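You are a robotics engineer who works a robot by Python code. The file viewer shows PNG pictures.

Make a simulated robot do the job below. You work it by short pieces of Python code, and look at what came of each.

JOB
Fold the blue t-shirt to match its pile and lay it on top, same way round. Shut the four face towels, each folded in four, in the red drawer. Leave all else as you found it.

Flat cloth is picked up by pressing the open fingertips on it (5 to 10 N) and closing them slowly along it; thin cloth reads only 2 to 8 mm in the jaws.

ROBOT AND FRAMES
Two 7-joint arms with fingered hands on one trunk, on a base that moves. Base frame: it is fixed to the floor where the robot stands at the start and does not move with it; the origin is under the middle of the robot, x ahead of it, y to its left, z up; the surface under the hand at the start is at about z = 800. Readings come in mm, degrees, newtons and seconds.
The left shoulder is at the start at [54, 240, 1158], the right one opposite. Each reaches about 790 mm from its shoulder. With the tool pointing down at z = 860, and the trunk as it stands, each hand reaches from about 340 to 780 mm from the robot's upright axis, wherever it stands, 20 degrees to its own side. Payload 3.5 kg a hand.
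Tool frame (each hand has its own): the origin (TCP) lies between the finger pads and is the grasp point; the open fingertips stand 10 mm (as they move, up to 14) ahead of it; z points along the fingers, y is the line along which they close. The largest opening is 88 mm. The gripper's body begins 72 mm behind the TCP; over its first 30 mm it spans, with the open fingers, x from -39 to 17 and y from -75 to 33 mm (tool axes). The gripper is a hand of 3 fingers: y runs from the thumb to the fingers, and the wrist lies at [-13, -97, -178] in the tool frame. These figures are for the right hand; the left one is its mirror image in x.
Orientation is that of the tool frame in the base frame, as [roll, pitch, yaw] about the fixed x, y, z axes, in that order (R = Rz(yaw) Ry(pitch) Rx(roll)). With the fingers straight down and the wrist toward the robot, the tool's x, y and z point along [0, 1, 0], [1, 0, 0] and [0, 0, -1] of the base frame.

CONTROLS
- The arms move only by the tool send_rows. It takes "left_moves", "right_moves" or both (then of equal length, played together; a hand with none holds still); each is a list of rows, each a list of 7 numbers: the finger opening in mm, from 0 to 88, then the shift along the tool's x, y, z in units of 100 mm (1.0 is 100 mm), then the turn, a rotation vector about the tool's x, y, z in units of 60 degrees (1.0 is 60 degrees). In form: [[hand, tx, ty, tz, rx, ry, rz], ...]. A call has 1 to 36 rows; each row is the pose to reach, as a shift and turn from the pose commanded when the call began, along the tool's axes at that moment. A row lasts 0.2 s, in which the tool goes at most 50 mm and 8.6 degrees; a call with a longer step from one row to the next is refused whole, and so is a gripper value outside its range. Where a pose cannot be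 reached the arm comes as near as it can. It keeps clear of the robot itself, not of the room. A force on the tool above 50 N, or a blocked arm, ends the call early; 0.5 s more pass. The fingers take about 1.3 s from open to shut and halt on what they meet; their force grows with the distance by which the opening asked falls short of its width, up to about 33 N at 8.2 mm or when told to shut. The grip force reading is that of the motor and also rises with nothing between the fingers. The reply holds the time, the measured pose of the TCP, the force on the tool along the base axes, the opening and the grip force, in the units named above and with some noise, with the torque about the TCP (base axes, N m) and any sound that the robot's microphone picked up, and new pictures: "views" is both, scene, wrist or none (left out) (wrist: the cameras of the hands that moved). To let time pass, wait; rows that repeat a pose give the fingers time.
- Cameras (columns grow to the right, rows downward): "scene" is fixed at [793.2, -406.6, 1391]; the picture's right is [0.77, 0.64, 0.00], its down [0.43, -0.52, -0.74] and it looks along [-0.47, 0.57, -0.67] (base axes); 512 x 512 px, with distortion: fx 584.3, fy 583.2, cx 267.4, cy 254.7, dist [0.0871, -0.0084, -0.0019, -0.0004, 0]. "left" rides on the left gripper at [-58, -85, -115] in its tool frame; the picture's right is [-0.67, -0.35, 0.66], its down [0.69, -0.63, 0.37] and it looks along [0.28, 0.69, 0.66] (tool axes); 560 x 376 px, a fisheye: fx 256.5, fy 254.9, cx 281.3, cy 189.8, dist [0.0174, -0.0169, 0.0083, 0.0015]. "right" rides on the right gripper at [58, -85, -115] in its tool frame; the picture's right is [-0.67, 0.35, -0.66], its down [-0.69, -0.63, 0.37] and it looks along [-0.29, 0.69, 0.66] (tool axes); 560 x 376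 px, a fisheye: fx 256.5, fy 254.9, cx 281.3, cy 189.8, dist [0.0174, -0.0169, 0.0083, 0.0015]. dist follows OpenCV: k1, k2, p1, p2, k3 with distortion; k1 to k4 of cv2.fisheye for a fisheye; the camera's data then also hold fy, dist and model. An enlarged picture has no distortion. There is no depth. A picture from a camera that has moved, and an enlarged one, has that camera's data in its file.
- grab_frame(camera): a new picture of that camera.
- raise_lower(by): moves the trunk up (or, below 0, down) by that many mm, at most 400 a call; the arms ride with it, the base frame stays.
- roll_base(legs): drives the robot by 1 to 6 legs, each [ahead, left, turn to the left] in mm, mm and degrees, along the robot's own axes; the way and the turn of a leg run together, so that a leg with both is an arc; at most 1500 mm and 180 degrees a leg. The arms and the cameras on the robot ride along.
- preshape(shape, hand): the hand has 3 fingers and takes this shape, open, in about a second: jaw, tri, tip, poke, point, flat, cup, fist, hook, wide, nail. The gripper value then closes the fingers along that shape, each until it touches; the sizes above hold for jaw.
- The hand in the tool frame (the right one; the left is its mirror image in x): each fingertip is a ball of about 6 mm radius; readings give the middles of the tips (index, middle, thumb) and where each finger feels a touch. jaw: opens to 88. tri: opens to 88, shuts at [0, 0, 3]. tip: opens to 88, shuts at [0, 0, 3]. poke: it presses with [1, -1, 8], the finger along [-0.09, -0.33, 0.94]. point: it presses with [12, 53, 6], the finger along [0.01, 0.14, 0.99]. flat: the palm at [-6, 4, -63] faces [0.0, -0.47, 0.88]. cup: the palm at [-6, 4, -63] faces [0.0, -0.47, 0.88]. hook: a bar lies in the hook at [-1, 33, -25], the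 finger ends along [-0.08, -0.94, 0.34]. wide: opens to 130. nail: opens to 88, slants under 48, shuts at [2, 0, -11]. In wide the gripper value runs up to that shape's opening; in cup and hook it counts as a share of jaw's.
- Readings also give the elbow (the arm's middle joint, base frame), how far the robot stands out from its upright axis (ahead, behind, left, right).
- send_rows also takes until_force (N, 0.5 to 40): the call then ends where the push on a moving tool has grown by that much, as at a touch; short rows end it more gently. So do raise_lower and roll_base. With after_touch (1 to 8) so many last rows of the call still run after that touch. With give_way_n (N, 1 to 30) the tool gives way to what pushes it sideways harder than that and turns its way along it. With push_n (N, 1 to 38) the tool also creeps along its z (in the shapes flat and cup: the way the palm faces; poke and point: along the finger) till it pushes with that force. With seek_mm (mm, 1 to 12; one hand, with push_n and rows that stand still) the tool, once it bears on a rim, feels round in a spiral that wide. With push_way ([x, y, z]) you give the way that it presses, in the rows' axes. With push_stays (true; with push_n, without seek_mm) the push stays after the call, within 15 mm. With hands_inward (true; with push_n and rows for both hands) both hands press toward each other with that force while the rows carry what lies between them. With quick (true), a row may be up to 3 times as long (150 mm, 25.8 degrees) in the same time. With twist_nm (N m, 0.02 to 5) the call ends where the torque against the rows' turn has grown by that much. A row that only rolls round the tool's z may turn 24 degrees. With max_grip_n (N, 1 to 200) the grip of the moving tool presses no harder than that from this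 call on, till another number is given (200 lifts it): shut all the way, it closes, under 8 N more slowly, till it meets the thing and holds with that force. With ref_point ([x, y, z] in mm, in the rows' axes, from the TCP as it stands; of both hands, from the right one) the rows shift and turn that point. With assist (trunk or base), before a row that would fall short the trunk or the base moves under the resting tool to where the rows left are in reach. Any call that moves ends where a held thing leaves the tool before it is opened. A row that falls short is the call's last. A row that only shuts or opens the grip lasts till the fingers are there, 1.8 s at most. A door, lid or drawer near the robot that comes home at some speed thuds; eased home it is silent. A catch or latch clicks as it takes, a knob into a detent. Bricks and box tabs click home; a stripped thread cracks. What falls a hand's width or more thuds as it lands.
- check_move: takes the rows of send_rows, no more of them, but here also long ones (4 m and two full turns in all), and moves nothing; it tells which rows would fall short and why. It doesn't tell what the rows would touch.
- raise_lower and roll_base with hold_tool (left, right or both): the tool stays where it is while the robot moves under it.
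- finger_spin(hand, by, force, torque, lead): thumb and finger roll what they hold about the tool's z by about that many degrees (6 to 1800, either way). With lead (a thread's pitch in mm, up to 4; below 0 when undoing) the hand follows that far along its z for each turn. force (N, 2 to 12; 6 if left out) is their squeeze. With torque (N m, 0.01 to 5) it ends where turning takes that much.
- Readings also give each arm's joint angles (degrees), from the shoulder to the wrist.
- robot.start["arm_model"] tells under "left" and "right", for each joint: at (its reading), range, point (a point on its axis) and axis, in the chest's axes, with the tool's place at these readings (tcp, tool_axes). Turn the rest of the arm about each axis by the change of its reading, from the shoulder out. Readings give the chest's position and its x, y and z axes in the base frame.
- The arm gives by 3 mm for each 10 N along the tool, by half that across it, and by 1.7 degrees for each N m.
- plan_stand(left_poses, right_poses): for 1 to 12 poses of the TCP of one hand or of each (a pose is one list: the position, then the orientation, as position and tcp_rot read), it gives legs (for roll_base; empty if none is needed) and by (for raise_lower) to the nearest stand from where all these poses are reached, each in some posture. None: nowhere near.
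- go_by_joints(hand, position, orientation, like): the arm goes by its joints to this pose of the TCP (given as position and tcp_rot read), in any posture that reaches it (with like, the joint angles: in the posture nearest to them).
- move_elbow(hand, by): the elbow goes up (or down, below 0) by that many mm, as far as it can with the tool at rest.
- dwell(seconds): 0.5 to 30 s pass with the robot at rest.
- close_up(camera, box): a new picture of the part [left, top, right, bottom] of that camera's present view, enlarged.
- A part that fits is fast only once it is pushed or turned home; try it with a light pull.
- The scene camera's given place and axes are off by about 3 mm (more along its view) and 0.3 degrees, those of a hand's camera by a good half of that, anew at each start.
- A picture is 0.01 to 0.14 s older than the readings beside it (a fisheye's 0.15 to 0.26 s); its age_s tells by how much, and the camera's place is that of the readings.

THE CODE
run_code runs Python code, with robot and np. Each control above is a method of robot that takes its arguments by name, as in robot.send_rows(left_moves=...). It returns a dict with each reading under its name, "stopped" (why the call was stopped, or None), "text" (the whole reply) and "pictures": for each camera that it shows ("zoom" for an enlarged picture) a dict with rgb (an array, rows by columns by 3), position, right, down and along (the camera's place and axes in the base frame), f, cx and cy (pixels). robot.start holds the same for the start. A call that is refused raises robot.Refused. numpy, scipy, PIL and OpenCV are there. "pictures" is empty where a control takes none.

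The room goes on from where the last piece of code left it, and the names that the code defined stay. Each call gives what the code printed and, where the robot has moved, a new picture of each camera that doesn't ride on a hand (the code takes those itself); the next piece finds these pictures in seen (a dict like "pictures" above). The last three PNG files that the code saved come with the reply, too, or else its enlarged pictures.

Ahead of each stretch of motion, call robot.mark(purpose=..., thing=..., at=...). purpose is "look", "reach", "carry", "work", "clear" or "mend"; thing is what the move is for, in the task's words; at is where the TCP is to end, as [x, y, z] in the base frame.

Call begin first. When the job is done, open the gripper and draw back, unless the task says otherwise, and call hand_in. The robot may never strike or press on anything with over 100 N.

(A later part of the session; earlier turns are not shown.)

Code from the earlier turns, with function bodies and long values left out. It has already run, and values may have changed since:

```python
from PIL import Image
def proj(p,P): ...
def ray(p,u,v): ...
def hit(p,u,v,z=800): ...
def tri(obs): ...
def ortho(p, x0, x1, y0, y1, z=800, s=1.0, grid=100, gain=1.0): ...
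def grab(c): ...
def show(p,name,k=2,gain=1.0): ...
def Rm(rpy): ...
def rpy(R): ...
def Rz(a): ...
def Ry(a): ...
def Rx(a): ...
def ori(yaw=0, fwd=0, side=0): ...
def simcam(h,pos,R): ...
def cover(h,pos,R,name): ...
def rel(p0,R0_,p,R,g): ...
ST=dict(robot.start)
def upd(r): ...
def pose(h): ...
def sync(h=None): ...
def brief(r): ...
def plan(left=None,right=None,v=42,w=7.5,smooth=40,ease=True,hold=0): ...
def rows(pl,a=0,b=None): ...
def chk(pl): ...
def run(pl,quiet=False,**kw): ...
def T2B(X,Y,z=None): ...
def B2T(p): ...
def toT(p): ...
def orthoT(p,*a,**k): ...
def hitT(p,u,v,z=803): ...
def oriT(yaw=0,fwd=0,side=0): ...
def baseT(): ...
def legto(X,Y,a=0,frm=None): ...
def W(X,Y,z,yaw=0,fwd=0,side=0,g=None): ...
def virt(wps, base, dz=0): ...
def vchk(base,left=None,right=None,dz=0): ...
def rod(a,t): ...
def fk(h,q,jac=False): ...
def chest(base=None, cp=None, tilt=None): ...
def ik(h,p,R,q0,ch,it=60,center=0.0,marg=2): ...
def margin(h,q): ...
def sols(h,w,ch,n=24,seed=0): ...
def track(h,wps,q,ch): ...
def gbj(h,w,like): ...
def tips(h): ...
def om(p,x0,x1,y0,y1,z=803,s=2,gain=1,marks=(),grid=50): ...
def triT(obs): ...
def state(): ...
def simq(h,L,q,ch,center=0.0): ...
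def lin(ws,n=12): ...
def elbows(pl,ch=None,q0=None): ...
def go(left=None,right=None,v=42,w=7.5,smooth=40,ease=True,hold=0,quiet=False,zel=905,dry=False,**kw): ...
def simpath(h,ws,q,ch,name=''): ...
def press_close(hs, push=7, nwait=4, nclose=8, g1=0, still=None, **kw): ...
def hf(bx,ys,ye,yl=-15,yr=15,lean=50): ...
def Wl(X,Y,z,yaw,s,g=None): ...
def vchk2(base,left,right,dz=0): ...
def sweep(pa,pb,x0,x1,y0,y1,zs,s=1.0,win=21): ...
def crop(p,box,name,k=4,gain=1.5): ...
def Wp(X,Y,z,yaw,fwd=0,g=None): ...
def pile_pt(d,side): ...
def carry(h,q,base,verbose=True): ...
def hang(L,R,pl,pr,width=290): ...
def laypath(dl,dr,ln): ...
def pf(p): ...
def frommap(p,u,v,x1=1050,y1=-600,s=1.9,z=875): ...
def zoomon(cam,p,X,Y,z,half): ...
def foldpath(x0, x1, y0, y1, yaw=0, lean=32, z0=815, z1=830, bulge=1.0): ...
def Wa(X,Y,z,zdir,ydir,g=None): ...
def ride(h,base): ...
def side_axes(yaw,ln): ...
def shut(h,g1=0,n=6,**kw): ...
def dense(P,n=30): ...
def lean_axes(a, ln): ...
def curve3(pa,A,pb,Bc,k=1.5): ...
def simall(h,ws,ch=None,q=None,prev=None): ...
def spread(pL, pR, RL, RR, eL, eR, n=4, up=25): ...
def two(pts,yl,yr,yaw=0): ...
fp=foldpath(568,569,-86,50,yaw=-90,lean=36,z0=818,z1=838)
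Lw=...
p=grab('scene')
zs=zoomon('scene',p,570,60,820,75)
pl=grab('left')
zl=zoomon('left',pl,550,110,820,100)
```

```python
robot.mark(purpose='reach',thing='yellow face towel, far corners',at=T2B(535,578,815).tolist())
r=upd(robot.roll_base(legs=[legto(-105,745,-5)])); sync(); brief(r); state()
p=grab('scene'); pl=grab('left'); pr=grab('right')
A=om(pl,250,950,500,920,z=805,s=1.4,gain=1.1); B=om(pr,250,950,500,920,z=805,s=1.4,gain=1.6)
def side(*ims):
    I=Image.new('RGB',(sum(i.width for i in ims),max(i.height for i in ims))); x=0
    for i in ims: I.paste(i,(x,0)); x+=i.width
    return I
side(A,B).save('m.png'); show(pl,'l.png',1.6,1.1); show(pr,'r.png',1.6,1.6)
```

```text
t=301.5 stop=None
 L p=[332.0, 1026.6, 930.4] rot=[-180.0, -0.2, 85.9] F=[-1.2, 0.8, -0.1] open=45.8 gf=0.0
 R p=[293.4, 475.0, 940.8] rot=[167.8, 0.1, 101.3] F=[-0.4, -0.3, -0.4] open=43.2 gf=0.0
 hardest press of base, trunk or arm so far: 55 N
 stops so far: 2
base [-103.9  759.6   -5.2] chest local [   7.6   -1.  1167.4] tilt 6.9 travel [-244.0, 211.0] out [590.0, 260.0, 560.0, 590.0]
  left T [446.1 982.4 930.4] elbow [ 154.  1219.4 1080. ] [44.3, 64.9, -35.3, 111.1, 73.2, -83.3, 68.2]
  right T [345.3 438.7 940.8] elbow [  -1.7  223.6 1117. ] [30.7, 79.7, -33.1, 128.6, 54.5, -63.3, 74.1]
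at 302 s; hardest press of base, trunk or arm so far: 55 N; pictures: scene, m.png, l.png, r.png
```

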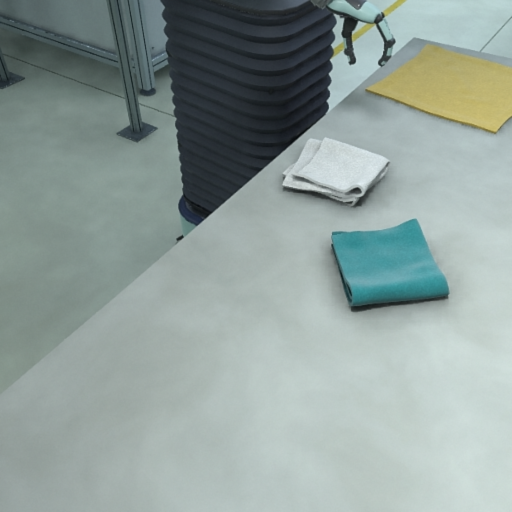

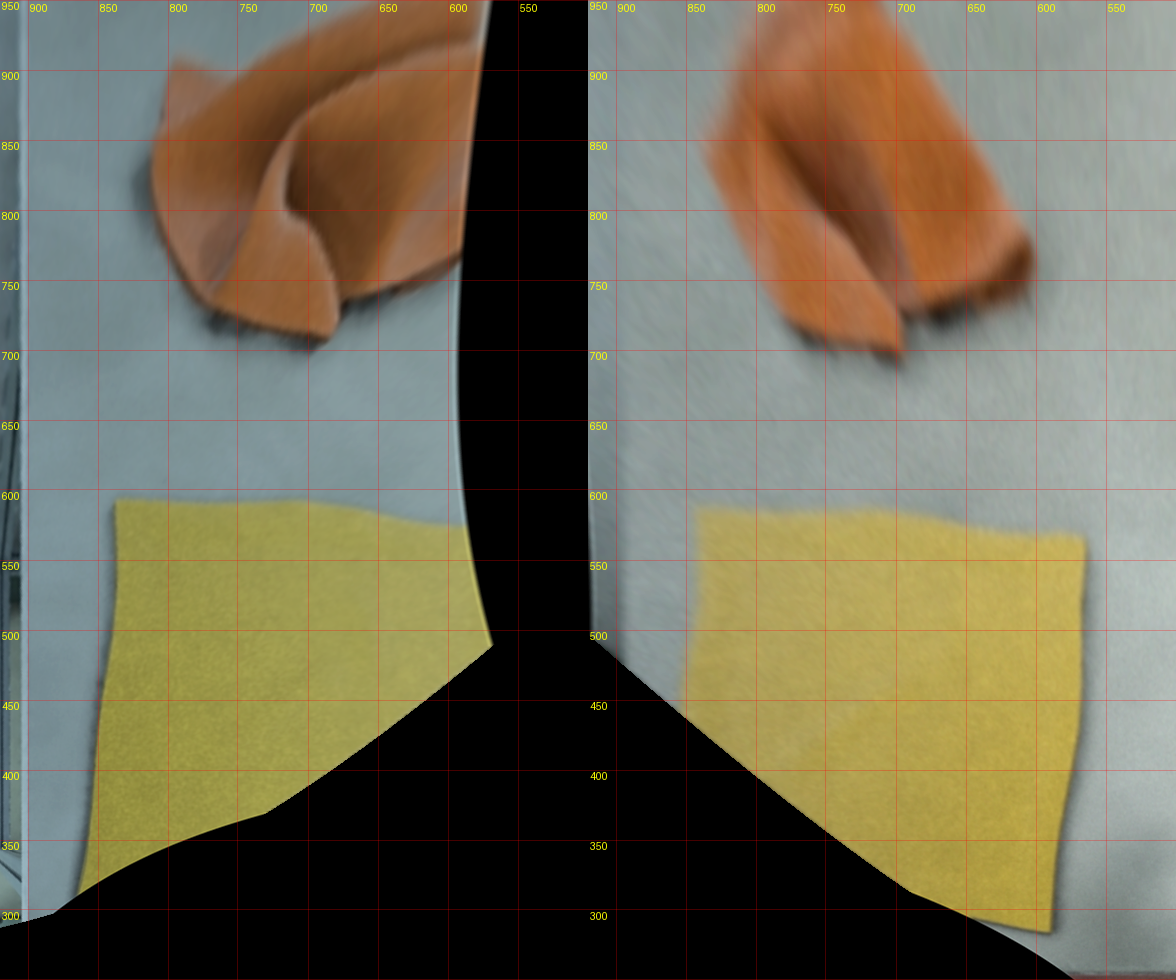

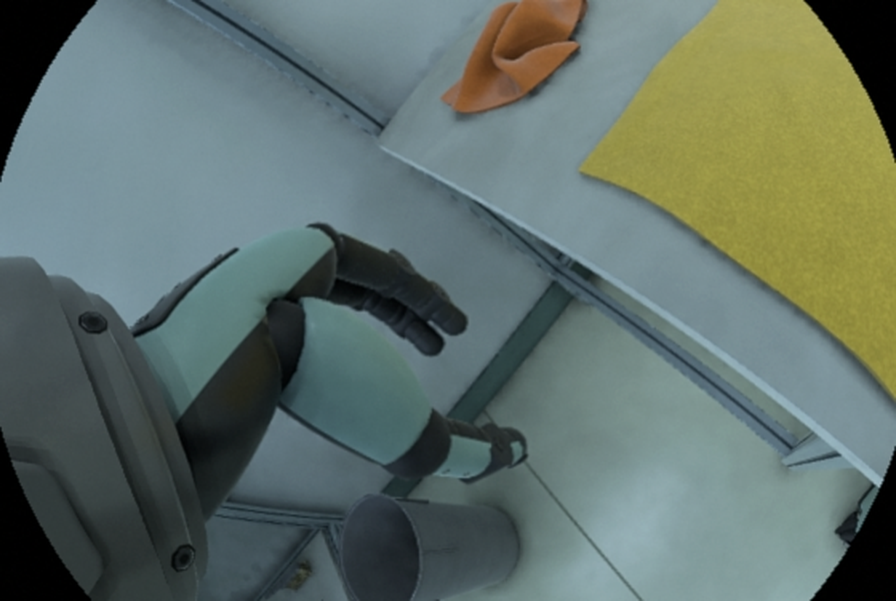

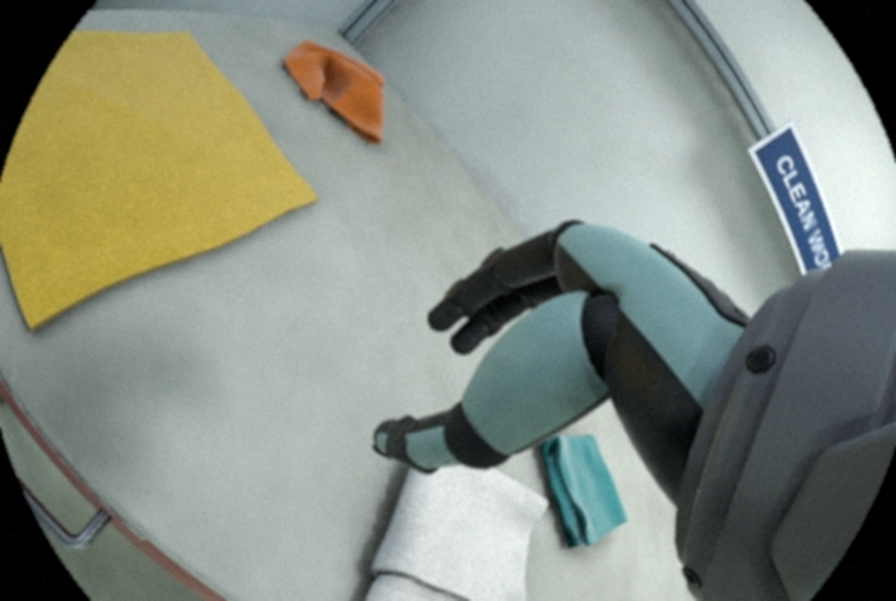

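```python
L=[W(520,880,905,-5,0,g=45),W(559,821,858,-5,0,g=45)]; R=[W(480,540,905,0,3,g=45),W(535,588,858,-5,0,g=45)]
pl_=go(L,R,dry=True)
r=go(L,R,quiet=True); state()
pl=grab('left'); pr=grab('right')
side(om(pl,480,640,740,900,z=805,s=3.5,gain=1.2,marks=tips('left'),grid=20),om(pr,480,640,510,670,z=805,s=3.5,gain=1.6,marks=tips('right'),grid=20)).save('m.png')
fl=foldpath(538,352,823,843,yaw=-5,lean=34); fr=foldpath(514,331,590,606,yaw=-5,lean=34)
simall('left',[W(559,821,818,-5)]+fl[::2]); simall('right',[W(535,588,818,-5)]+fr[::2])
```

```text
every row is in reach 8 rows
  left {'zmin': 1041, 'last': array([ 249., 1033., 1041.]), 'err': 0, 'marg': 36, 'wrist': 1036, 'q': array([ 64.,  28., -49.,  66.,  54., -77.,  69.])}
  right {'zmin': 1046, 'last': array([ 198.,  426., 1047.]), 'err': 0, 'marg': 19, 'wrist': 1036, 'q': array([ 65.,  29., -52.,  67.,  55., -76.,  71.])}
base [-103.9  759.5   -5.2] chest local [   9.2   -1.4 1167.4] tilt 7.0 travel [-244.0, 211.0] out [710.0, 260.0, 380.0, 380.0]
  left T [559.5 820.5 858.3] elbow [ 247.8 1035.6 1041. ] [63.6, 28.5, -48.2, 67.8, 54.4, -77.9, 69.5]
  right T [534.9 587.4 857.9] elbow [ 196.1  422.5 1045. ] [64.6, 29.0, -50.9, 68.7, 55.3, -77.9, 71.7]
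[559. 821. 818.] left {'zmin': 1027, 'last': array([ 244., 1025., 1027.]), 'err': 0, 'marg': 49, 'wrist': 996, 'q': array([ 62.,  26., -50.,  61.,  50., -70.,  67.])}
[534. 823. 832.] left {'zmin': 1020, 'last': array([ 235., 1050., 1020.]), 'err': 0, 'marg': 49, 'wrist': 998, 'q': array([ 59.,  30., -49.,  73.,  50., -77.,  73.])}
[488. 828. 892.] left {'zmin': 1012, 'last': array([ 214., 1096., 1012.]), 'err': 0, 'marg': 45, 'wrist': 1016, 'q': array([ 53.,  37., -47.,  99.,  45., -90.,  87.])}
[404. 837. 893.] left {'zmin': 983, 'last': array([ 152., 1137.,  969.]), 'err': 0, 'marg': 21, 'wrist': 1004, 'q': array([ 37.,  41., -52., 123.,  16., -94., 101.])}
[352. 843. 830.] left {'zmin': None, 'last': array([ 103., 1149.,  942.]), 'err': 0, 'marg': 21, 'wrist': 923, 'q': array([ 27.,  41., -63., 122.,  -8., -90., 110.])}
[535. 588. 818.] right {'zmin': 1030, 'last': array([ 194.,  435., 1030.]), 'err': 0, 'marg': 49, 'wrist': 996, 'q': array([ 63.,  26., -53.,  62.,  51., -70.,  69.])}
[510. 590. 832.] right {'zmin': 1025, 'last': array([ 182.,  412., 1025.]), 'err': 0, 'marg': 50, 'wrist': 998, 'q': array([ 60.,  30., -52.,  74.,  51., -77.,  76.])}
[465. 594. 891.] right {'zmin': 1022, 'last': array([ 156.,  371., 1019.]), 'err': 0, 'marg': 45, 'wrist': 1015, 'q': array([ 54.,  37., -50.,  99.,  45., -90.,  90.])}
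[382. 602. 892.] right {'zmin': None, 'last': array([ 93., 344., 974.]), 'err': 0, 'marg': 22, 'wrist': 1003, 'q': array([ 40.,  41., -55., 122.,  17., -96., 104.])}
[331. 606. 830.] right {'zmin': None, 'last': array([ 46., 342., 945.]), 'err': 0, 'marg': 22, 'wrist': 923, 'q': array([ 30.,  40., -66., 121.,  -6., -93., 113.])}
at 304 s; hardest press of base, trunk or arm so far: 55 N; pictures: scene, m.png
```

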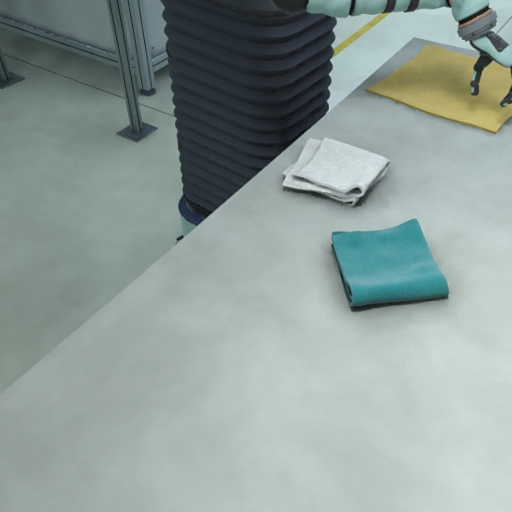

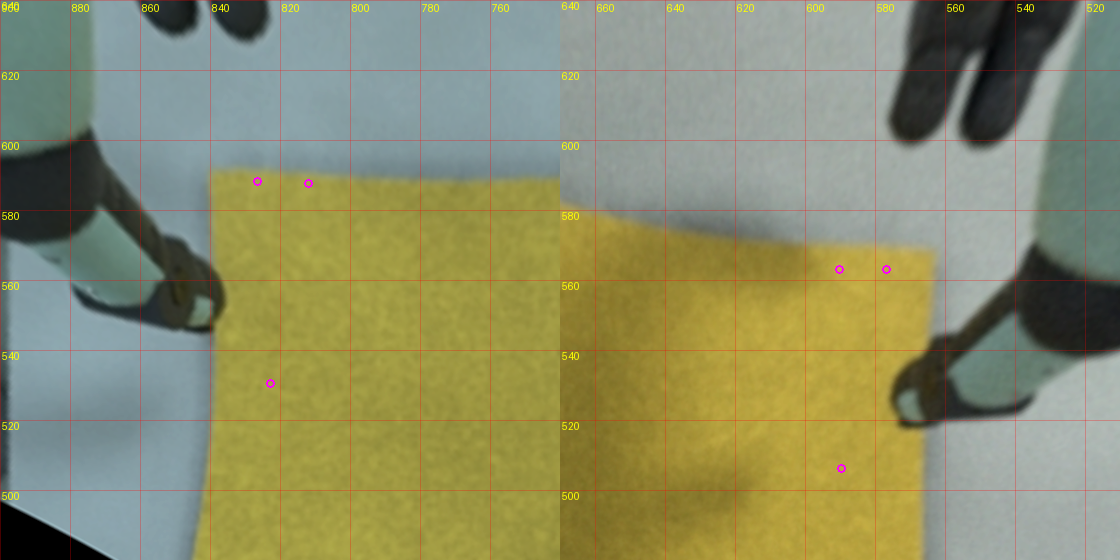

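```python
r=go([W(557,820,818,-5)],[W(537,588,818,-5)],v=25,quiet=True)
r=press_close(['left','right'],push=9,g1=2,still='thumb',max_grip_n=18)
print(B2T(ST['left_position']),B2T(ST['right_position']))
pl=grab('left'); pr=grab('right'); p=grab('scene')
show(pl,'l.png',1.6,1.3); show(pr,'r.png',1.6,1.6); om(p,240,640,520,920,z=805,s=2).save('y.png')
```

```text
t=307.8 stop=None
 L p=[440.8, 877.1, 811.9] rot=[179.6, 0.1, 91.5] F=[2.1, 0.2, 10.3] open=11.3 gf=18.0
 R p=[447.6, 645.0, 810.5] rot=[179.4, -0.3, 91.1] F=[3.6, 0.6, 9.8] open=12.0 gf=18.4
 left joints allow a turn about the tool's z of: [70.0, -60.0]
 right joints allow a turn about the tool's z of: [60.0, -70.0]
 hardest press of base, trunk or arm so far: 55 N
 stops so far: 2
[537.3 821.6 811.9] [517.7 590.2 810.5]
at 308 s; hardest press of base, trunk or arm so far: 55 N; pictures: scene, l.png, r.png, y.png
```

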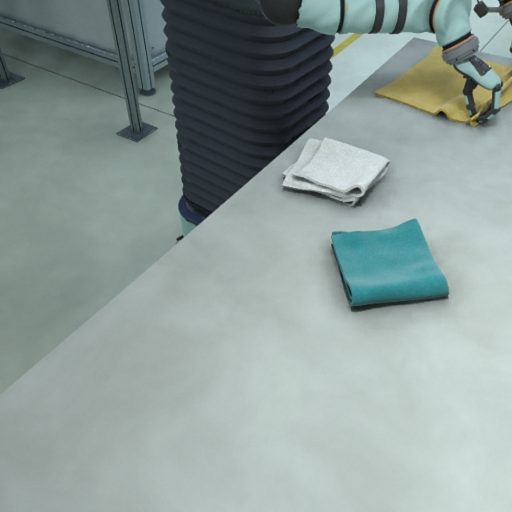

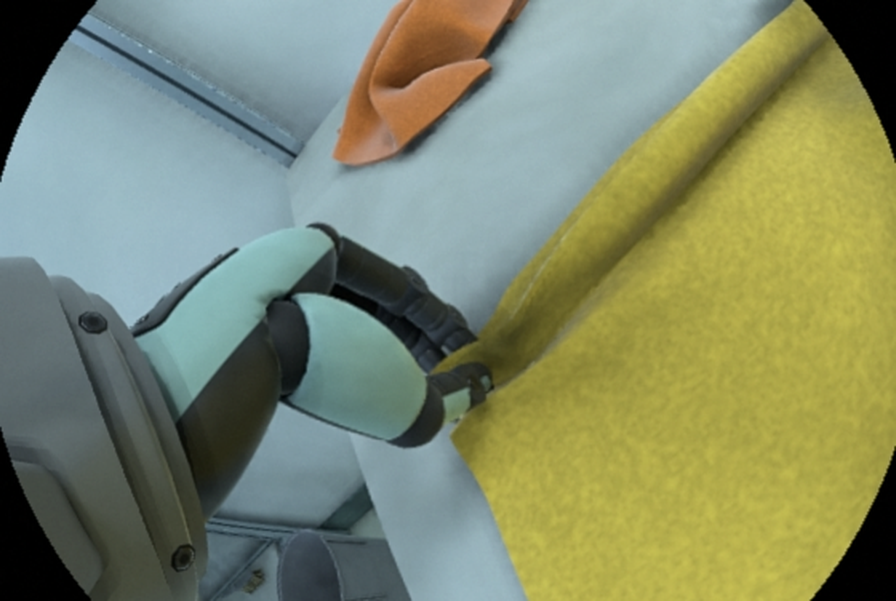

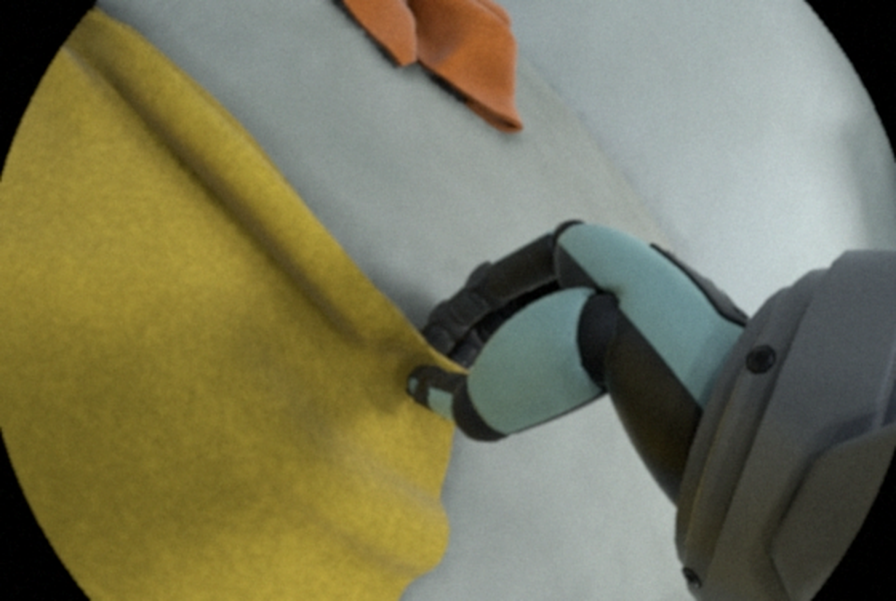

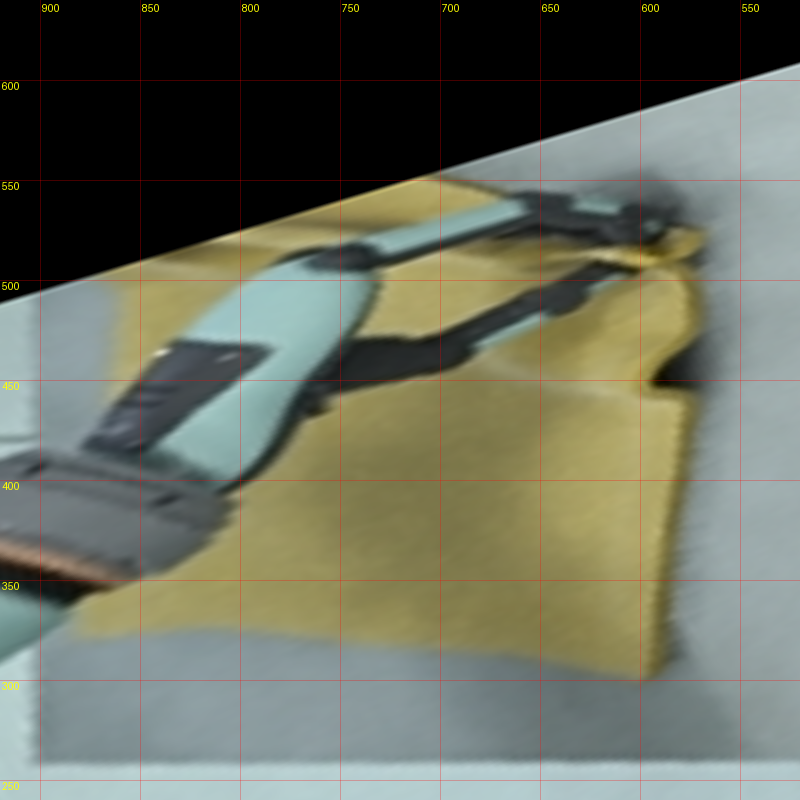

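```python
fl=foldpath(537,390,822,841,yaw=-5,lean=34); fr=foldpath(518,366,590,604,yaw=-5,lean=34)
fl=foldpath(537,390,822,841,yaw=-5,lean=34,bulge=1.12); fr=foldpath(518,366,590,604,yaw=-5,lean=34,bulge=1.12)
robot.mark(purpose='work',thing='yellow face towel, first fold',at=T2B(366,604,830).tolist())
r=go(fl,fr,v=26,w=6,smooth=30)
pl=grab('left'); pr=grab('right'); p=grab('scene')
show(pl,'l.png',1.6,1.3); show(pr,'r.png',1.6,1.6)
zs=robot.close_up(camera='scene',box=[360,10,510,160])['pictures']['zoom']; show(zs,'zs.png',1.8,1.1)
```

```text
t=310.5 stop=None
 L p=[290.2, 878.9, 828.7] rot=[146.3, -0.2, 91.3] F=[0.5, -2.6, 1.4] open=6.0 gf=17.3
 R p=[293.6, 641.2, 829.6] rot=[146.6, 0.2, 91.8] F=[0.2, 2.4, 1.6] open=8.4 gf=18.5
 left joints allow a turn about the tool's z of: [320.0, -70.0]
 right joints allow a turn about the tool's z of: [70.0, -240.0]
 hardest press of base, trunk or arm so far: 55 N
 stops so far: 2
at 310 s; hardest press of base, trunk or arm so far: 55 N; pictures: scene, l.png, r.png, zs.png
```

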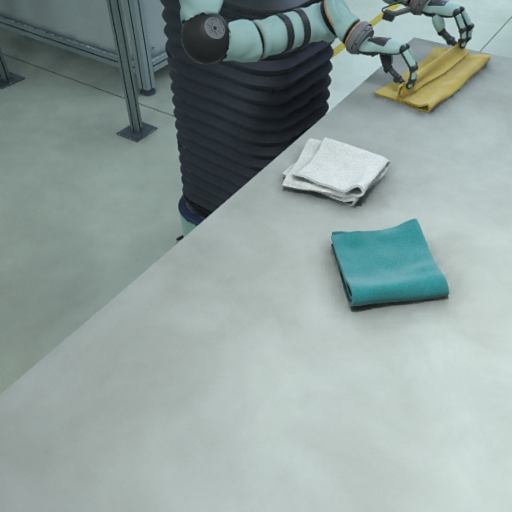

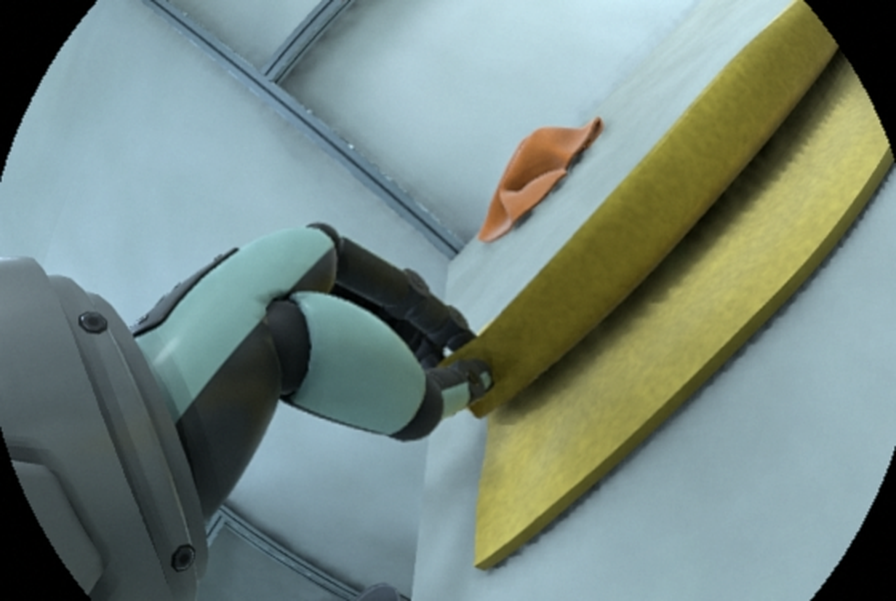

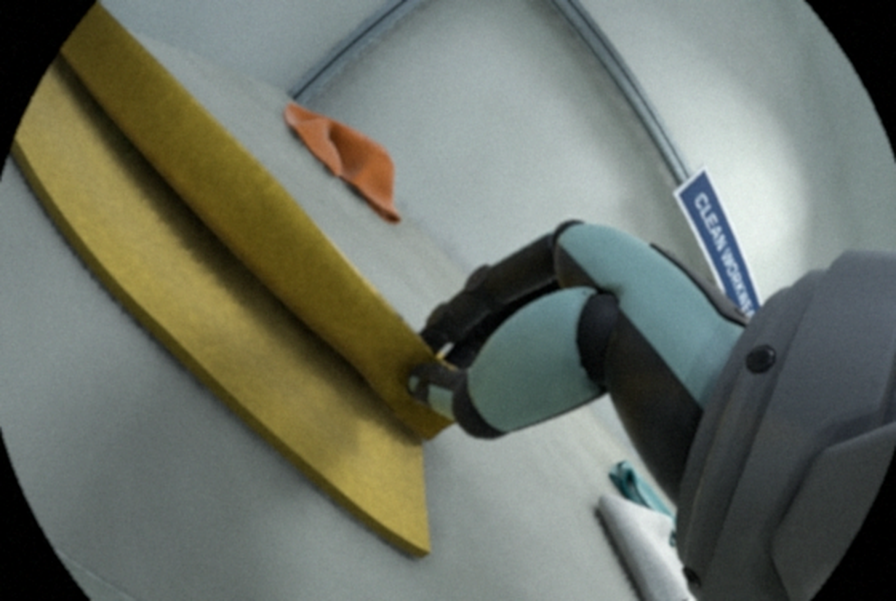

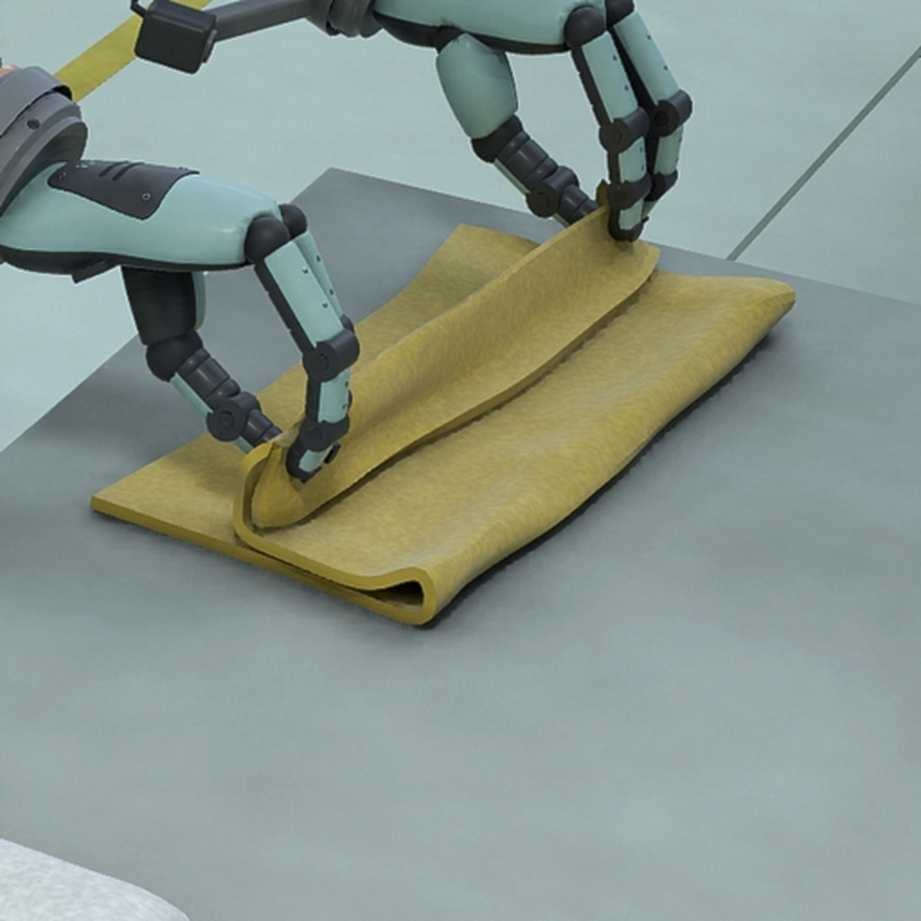

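```python
k=1.8
for (a,b) in (((92,499),(438,600)),((460,224),(795,298))):
    A=hitT(zs,a[0]/k,a[1]/k,807); B=hitT(zs,b[0]/k,b[1]/k,811); print(A,B,np.linalg.norm((A-B)[:2]))
print(hitT(zs,92/k,499/k,807),hitT(zs,92/k,511/k,801))
```

```text
[303.7 590.  807. ] [430.8 580.5 811. ] 127.4545409155751
[324.8 873.2 807. ] [456.1 868.7 811. ] 131.377090849204
[303.7 590.  807. ] [303.  593.2 801. ]
at 310 s; hardest press of base, trunk or arm so far: 55 N; pictures: none, as the robot has not moved
```

```python
pts=[(385,866,30),(425,891,22),(466,884,16),(432,882,26),(405,856,32),(395,830,34)]
u=np.array([np.cos(np.radians(-5)),np.sin(np.radians(-5))])
Lw=[W(x+21,841+(x-366)*u[1],z,-5,ln) for x,z,ln in pts]; Rw=[W(x,605+(x-366)*u[1],z,-5,ln) for x,z,ln in pts]
robot.mark(purpose='mend',thing='yellow face towel, first fold laid shorter',at=T2B(395,603,830).tolist())
r=go(Lw,Rw,v=22,w=6,smooth=15)
zs=robot.close_up(camera='scene',box=[360,10,510,160])['pictures']['zoom']; show(zs,'zs.png',1.8,1.1)
```

```text
t=313.4 stop=None
 L p=[318.5, 880.6, 829.7] rot=[146.3, 0.1, 91.5] F=[0.2, -2.7, 0.0] open=3.4 gf=7.2
 R p=[324.5, 643.1, 829.4] rot=[146.1, 0.0, 91.5] F=[-0.4, 2.7, 1.4] open=7.2 gf=18.3
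 left joints allow a turn about the tool's z of: [320.0, -70.0]
 right joints allow a turn about the tool's z of: [70.0, -320.0]
 hardest press of base, trunk or arm so far: 55 N
 stops so far: 2
at 313 s; hardest press of base, trunk or arm so far: 55 N; pictures: scene, zs.png
```

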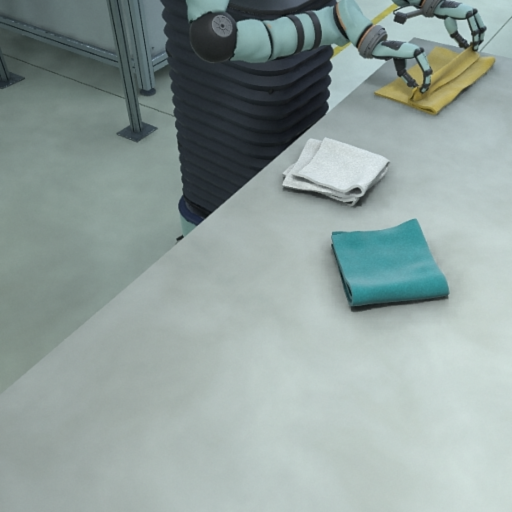

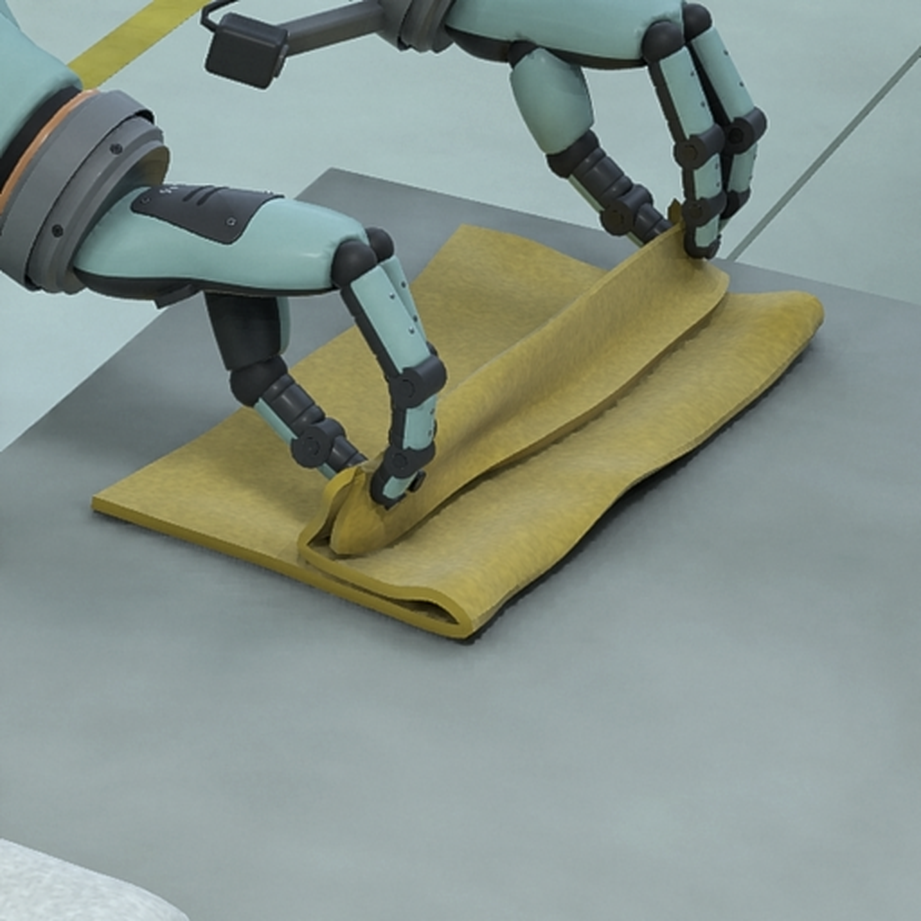

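```python
for (a,b) in (((93,499),(478,622)),((461,224),(823,313))):
    A=hitT(zs,a[0]/k,a[1]/k,807); B=hitT(zs,b[0]/k,b[1]/k,810); print(A,B,np.linalg.norm((A-B)[:2]))
for a in ((352,556),(480,475),(640,372),(727,283)): print(hitT(zs,a[0]/k,a[1]/k,816))
print(ST['left_fingertips'],ST['right_fingertips'])
```

```text
[304.  590.2 807. ] [446.5 575.7 810. ] 143.2358195424594
[325.1 873.4 807. ] [468.3 864.  810. ] 143.50818791971417
[399.  583.7 816. ]
[413.1 660.8 816. ]
[431.7 766.6 816. ]
[433.4 856.  816. ]
[[-5.1, 12.1, 3.2], [10.4, 7.8, 2.6], [-2.9, -1.6, 0.8]] [[4.2, 9.5, 2.7], [-8.8, 10.4, 3.2], [-1.2, -3.4, 0.4]]
at 313 s; hardest press of base, trunk or arm so far: 55 N; pictures: none, as the robot has not moved
```

```python
Lw=[W(415,838,831,-5,34,g=24),W(412,836,868,-6,20,g=30),W(462,815,866,-10,0,g=18),W(464,814,827,-10),W(400,820,826,-10),W(312,828,825,-10),W(318,830,880,-10),W(370,850,925,-15,0,g=44)]
Rw=[W(394,603,831,-5,34,g=24),W(391,606,868,-3,20,g=30),W(440,622,866,3,0,g=18),W(442,622,827,3),W(378,628,826,3),W(290,635,825,3),W(296,630,880,3),W(350,570,925,5,0,g=44)]
pl_=go(Lw,Rw,v=26,smooth=10,dry=True)
robot.mark(purpose='work',thing='yellow face towel, edge stroked flat',at=T2B(290,635,825).tolist())
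r=go(Lw,Rw,v=26,smooth=10); state()
pl=grab('left'); pr=grab('right'); p=grab('scene')
zs=robot.close_up(camera='scene',box=[360,10,510,160])['pictures']['zoom']; show(zs,'zs.png',1.8,1.1)
side(om(pl,240,500,540,900,z=813,s=2,gain=1.2),om(pr,240,500,540,900,z=813,s=2,gain=1.6)).save('m.png')
```

```text
every row is in reach 20 rows
  left {'zmin': 970, 'last': array([ 180., 1137., 1000.]), 'err': 0, 'marg': 15, 'wrist': 924, 'q': array([  44.,   43.,  -37.,  124.,   69., -112.,   88.])}
  right {'zmin': None, 'last': array([ 107.,  316., 1021.]), 'err': 0, 'marg': 15, 'wrist': 923, 'q': array([  45.,   48.,  -39.,  123.,   69., -106.,   87.])}
t=318.6 stop=None
 L p=[271.6, 886.7, 924.1] rot=[179.7, -0.3, 81.6] F=[0.0, 0.4, 0.0] open=42.7 gf=0.1
 R p=[283.0, 605.0, 924.6] rot=[-180.0, -0.2, 101.3] F=[1.2, 0.5, -1.3] open=40.6 gf=0.0
 left joints allow a turn about the tool's z of: [160.0, -30.0]
 right joints allow a turn about the tool's z of: [50.0, -160.0]
 hardest press of base, trunk or arm so far: 55 N
 stops so far: 2
base [-103.9  759.5   -5.2] chest local [   8.    -1.6 1167.3] tilt 7.0 travel [-244.0, 211.0] out [530.0, 260.0, 480.0, 500.0]
  left T [370.2 850.3 924.1] elbow [ 179.9 1136.9  999. ] [43.6, 42.6, -36.6, 124.7, 68.7, -113.2, 89.2]
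  right T [349.7 569.1 924.6] elbow [ 106.2  314.  1022. ] [45.4, 48.5, -38.8, 124.4, 69.7, -106.6, 88.2]
at 319 s; hardest press of base, trunk or arm so far: 55 N; pictures: scene, zs.png, m.png
```

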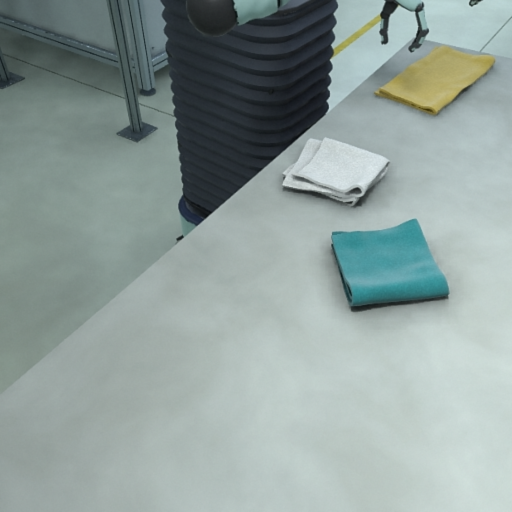

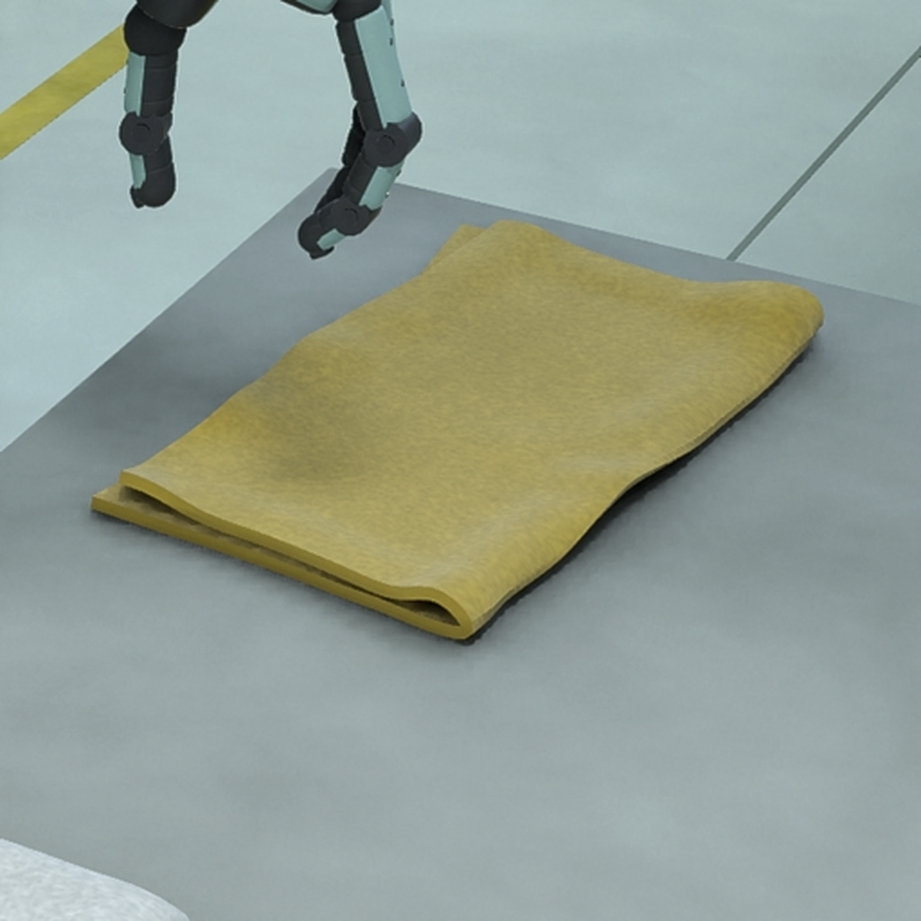

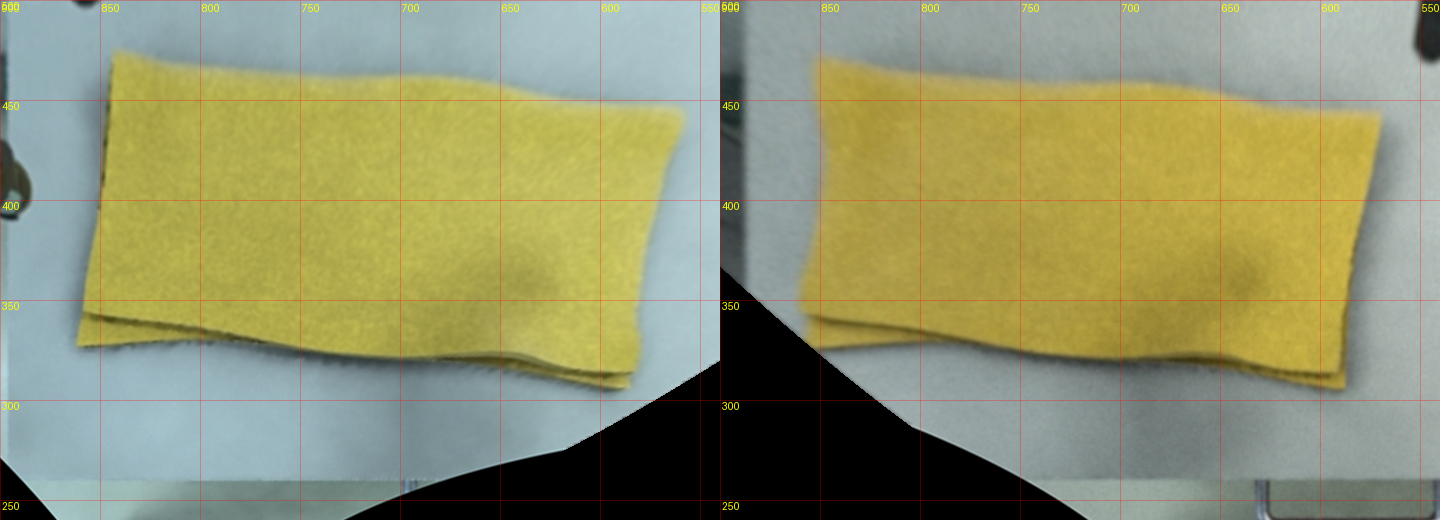

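```python
L=[W(385,760,915,-50,0,g=50),W(382,620,862,-96,0,g=56)]; R=[W(340,500,935,8,5),W(330,420,945,10,10)]
pl_=go(L,R,dry=True); q=elbows(pl_)['left']['q']
fp=foldpath(384,396,642,770,yaw=-96,lean=36,z0=820,z1=842)
simall('left',[W(382,620,824,-96)]+fp[::2],None,q,L[-1])
```

```text
every row is in reach 12 rows
  left {'zmin': 998, 'last': array([ 236.,  946., 1017.]), 'err': 0, 'marg': 21, 'wrist': 1040, 'q': array([ 64.,  11., -45.,  67.,  94., -82., -17.])}
  right {'zmin': None, 'last': array([ -31.,  228., 1077.]), 'err': 0, 'marg': 16, 'wrist': 1103, 'q': array([ 17.,  73., -14., 126.,  67., -66.,  53.])}
[382. 620. 824.] left {'zmin': 1003, 'last': array([ 226.,  940., 1003.]), 'err': 0, 'marg': 31, 'wrist': 1002, 'q': array([ 61.,   8., -46.,  62.,  92., -78., -23.])}
[384. 645. 832.] left {'zmin': 999, 'last': array([227., 966., 999.]), 'err': 0, 'marg': 32, 'wrist': 1003, 'q': array([ 59.,  13., -45.,  67.,  94., -80., -22.])}
[387. 677. 876.] left {'zmin': 991, 'last': array([ 221., 1013.,  991.]), 'err': 0, 'marg': 37, 'wrist': 1013, 'q': array([ 55.,  20., -38.,  78., 102., -80., -25.])}
[393. 734. 882.] left {'zmin': 957, 'last': array([ 182., 1057.,  957.]), 'err': 0, 'marg': 44, 'wrist': 988, 'q': array([ 43.,  24., -25.,  79., 119., -81., -44.])}
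[396. 770. 842.] left {'zmin': 946, 'last': array([ 162., 1060.,  940.]), 'err': 0, 'marg': 36, 'wrist': 929, 'q': array([ 38.,  23., -20.,  70., 128., -86., -56.])}
at 319 s; hardest press of base, trunk or arm so far: 55 N; pictures: scene
```

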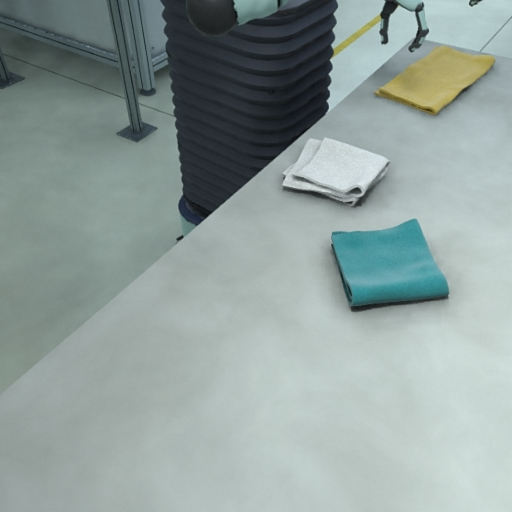

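```python
robot.mark(purpose='reach',thing='yellow face towel, right end of the strip',at=T2B(382,620,820).tolist())
r=go(L,R,w=8,quiet=True); state()
pl=grab('left'); pr=grab('right')
side(om(pl,290,470,540,720,z=814,s=3,gain=1.2,marks=tips('left'),grid=20),om(pr,290,470,540,720,z=814,s=3,gain=1.6,marks=tips('left'),grid=20)).save('m.png'); print(np.round(tips('left'),1))
```

```text
base [-103.9  759.5   -5.2] chest local [   8.    -3.2 1167.4] tilt 7.0 travel [-244.0, 211.0] out [570.0, 260.0, 300.0, 600.0]
  left T [383.  619.  863.4] elbow [ 237.   949.3 1017. ] [63.9, 11.1, -45.3, 67.9, 94.4, -82.2, -15.9]
  right T [330.5 419.9 944.4] elbow [ -31.5  227.  1081. ] [17.2, 74.0, -13.9, 127.2, 67.1, -65.7, 53.9]
[[373.4 587.3 860.6]
 [388.6 584.8 860.4]
 [385.8 653.7 861.3]]
at 322 s; hardest press of base, trunk or arm so far: 55 N; pictures: scene, m.png
```

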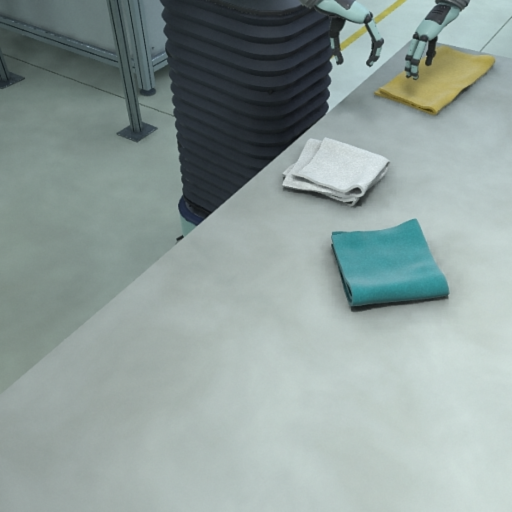

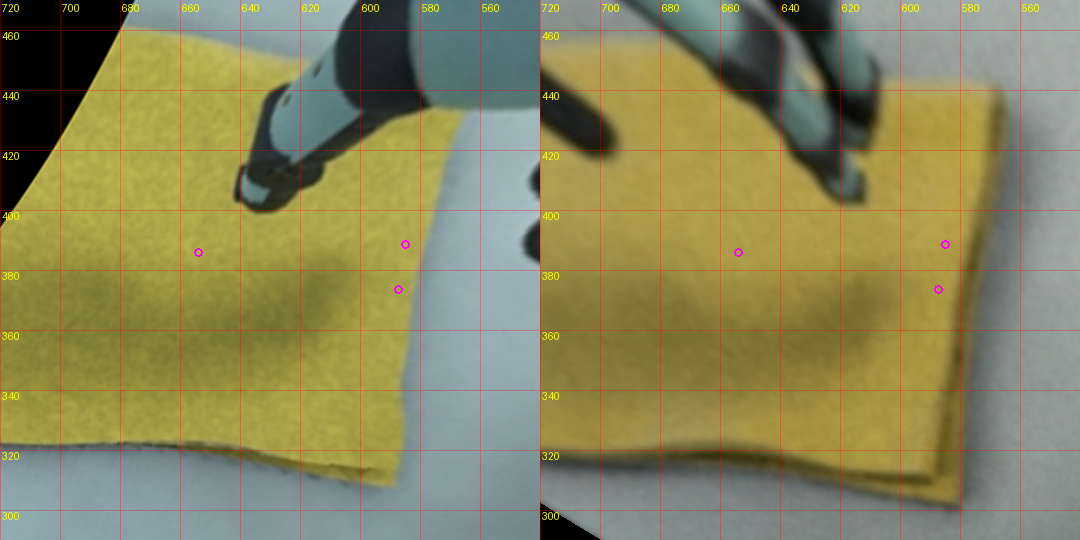

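```python
r=go([W(379,620,825,-96)],v=25,quiet=True)
r=press_close(['left'],push=9,nclose=10,g1=2,still='thumb',max_grip_n=24)
print(B2T(ST['left_position']))
p=grab('scene'); zs=robot.close_up(camera='scene',box=[360,10,510,160])['pictures']['zoom']; show(zs,'zs.png',1.8,1.1)
pr=grab('right'); zr=zoomon('right',pr,390,680,820,90); show(zr,'zr.png',1.5,1.7); om(pr,270,500,540,900,z=814,s=2,gain=1.6).save('m.png')
```

```text
t=326.3 stop=None
 L p=[305.4, 683.9, 813.9] rot=[179.8, 0.0, 0.7] F=[-4.4, 0.2, 8.6] open=11.3 gf=23.9
 R p=[280.6, 454.3, 944.9] rot=[169.9, 0.2, 106.8] F=[-0.9, -0.1, -1.7] open=40.6 gf=0.1
 left joints allow a turn about the tool's z of: [40.0, -110.0]
 hardest press of base, trunk or arm so far: 55 N
 stops so far: 2
[380.9 644.9 813.9]
at 326 s; hardest press of base, trunk or arm so far: 55 N; pictures: scene, zs.png, zr.png, m.png
```

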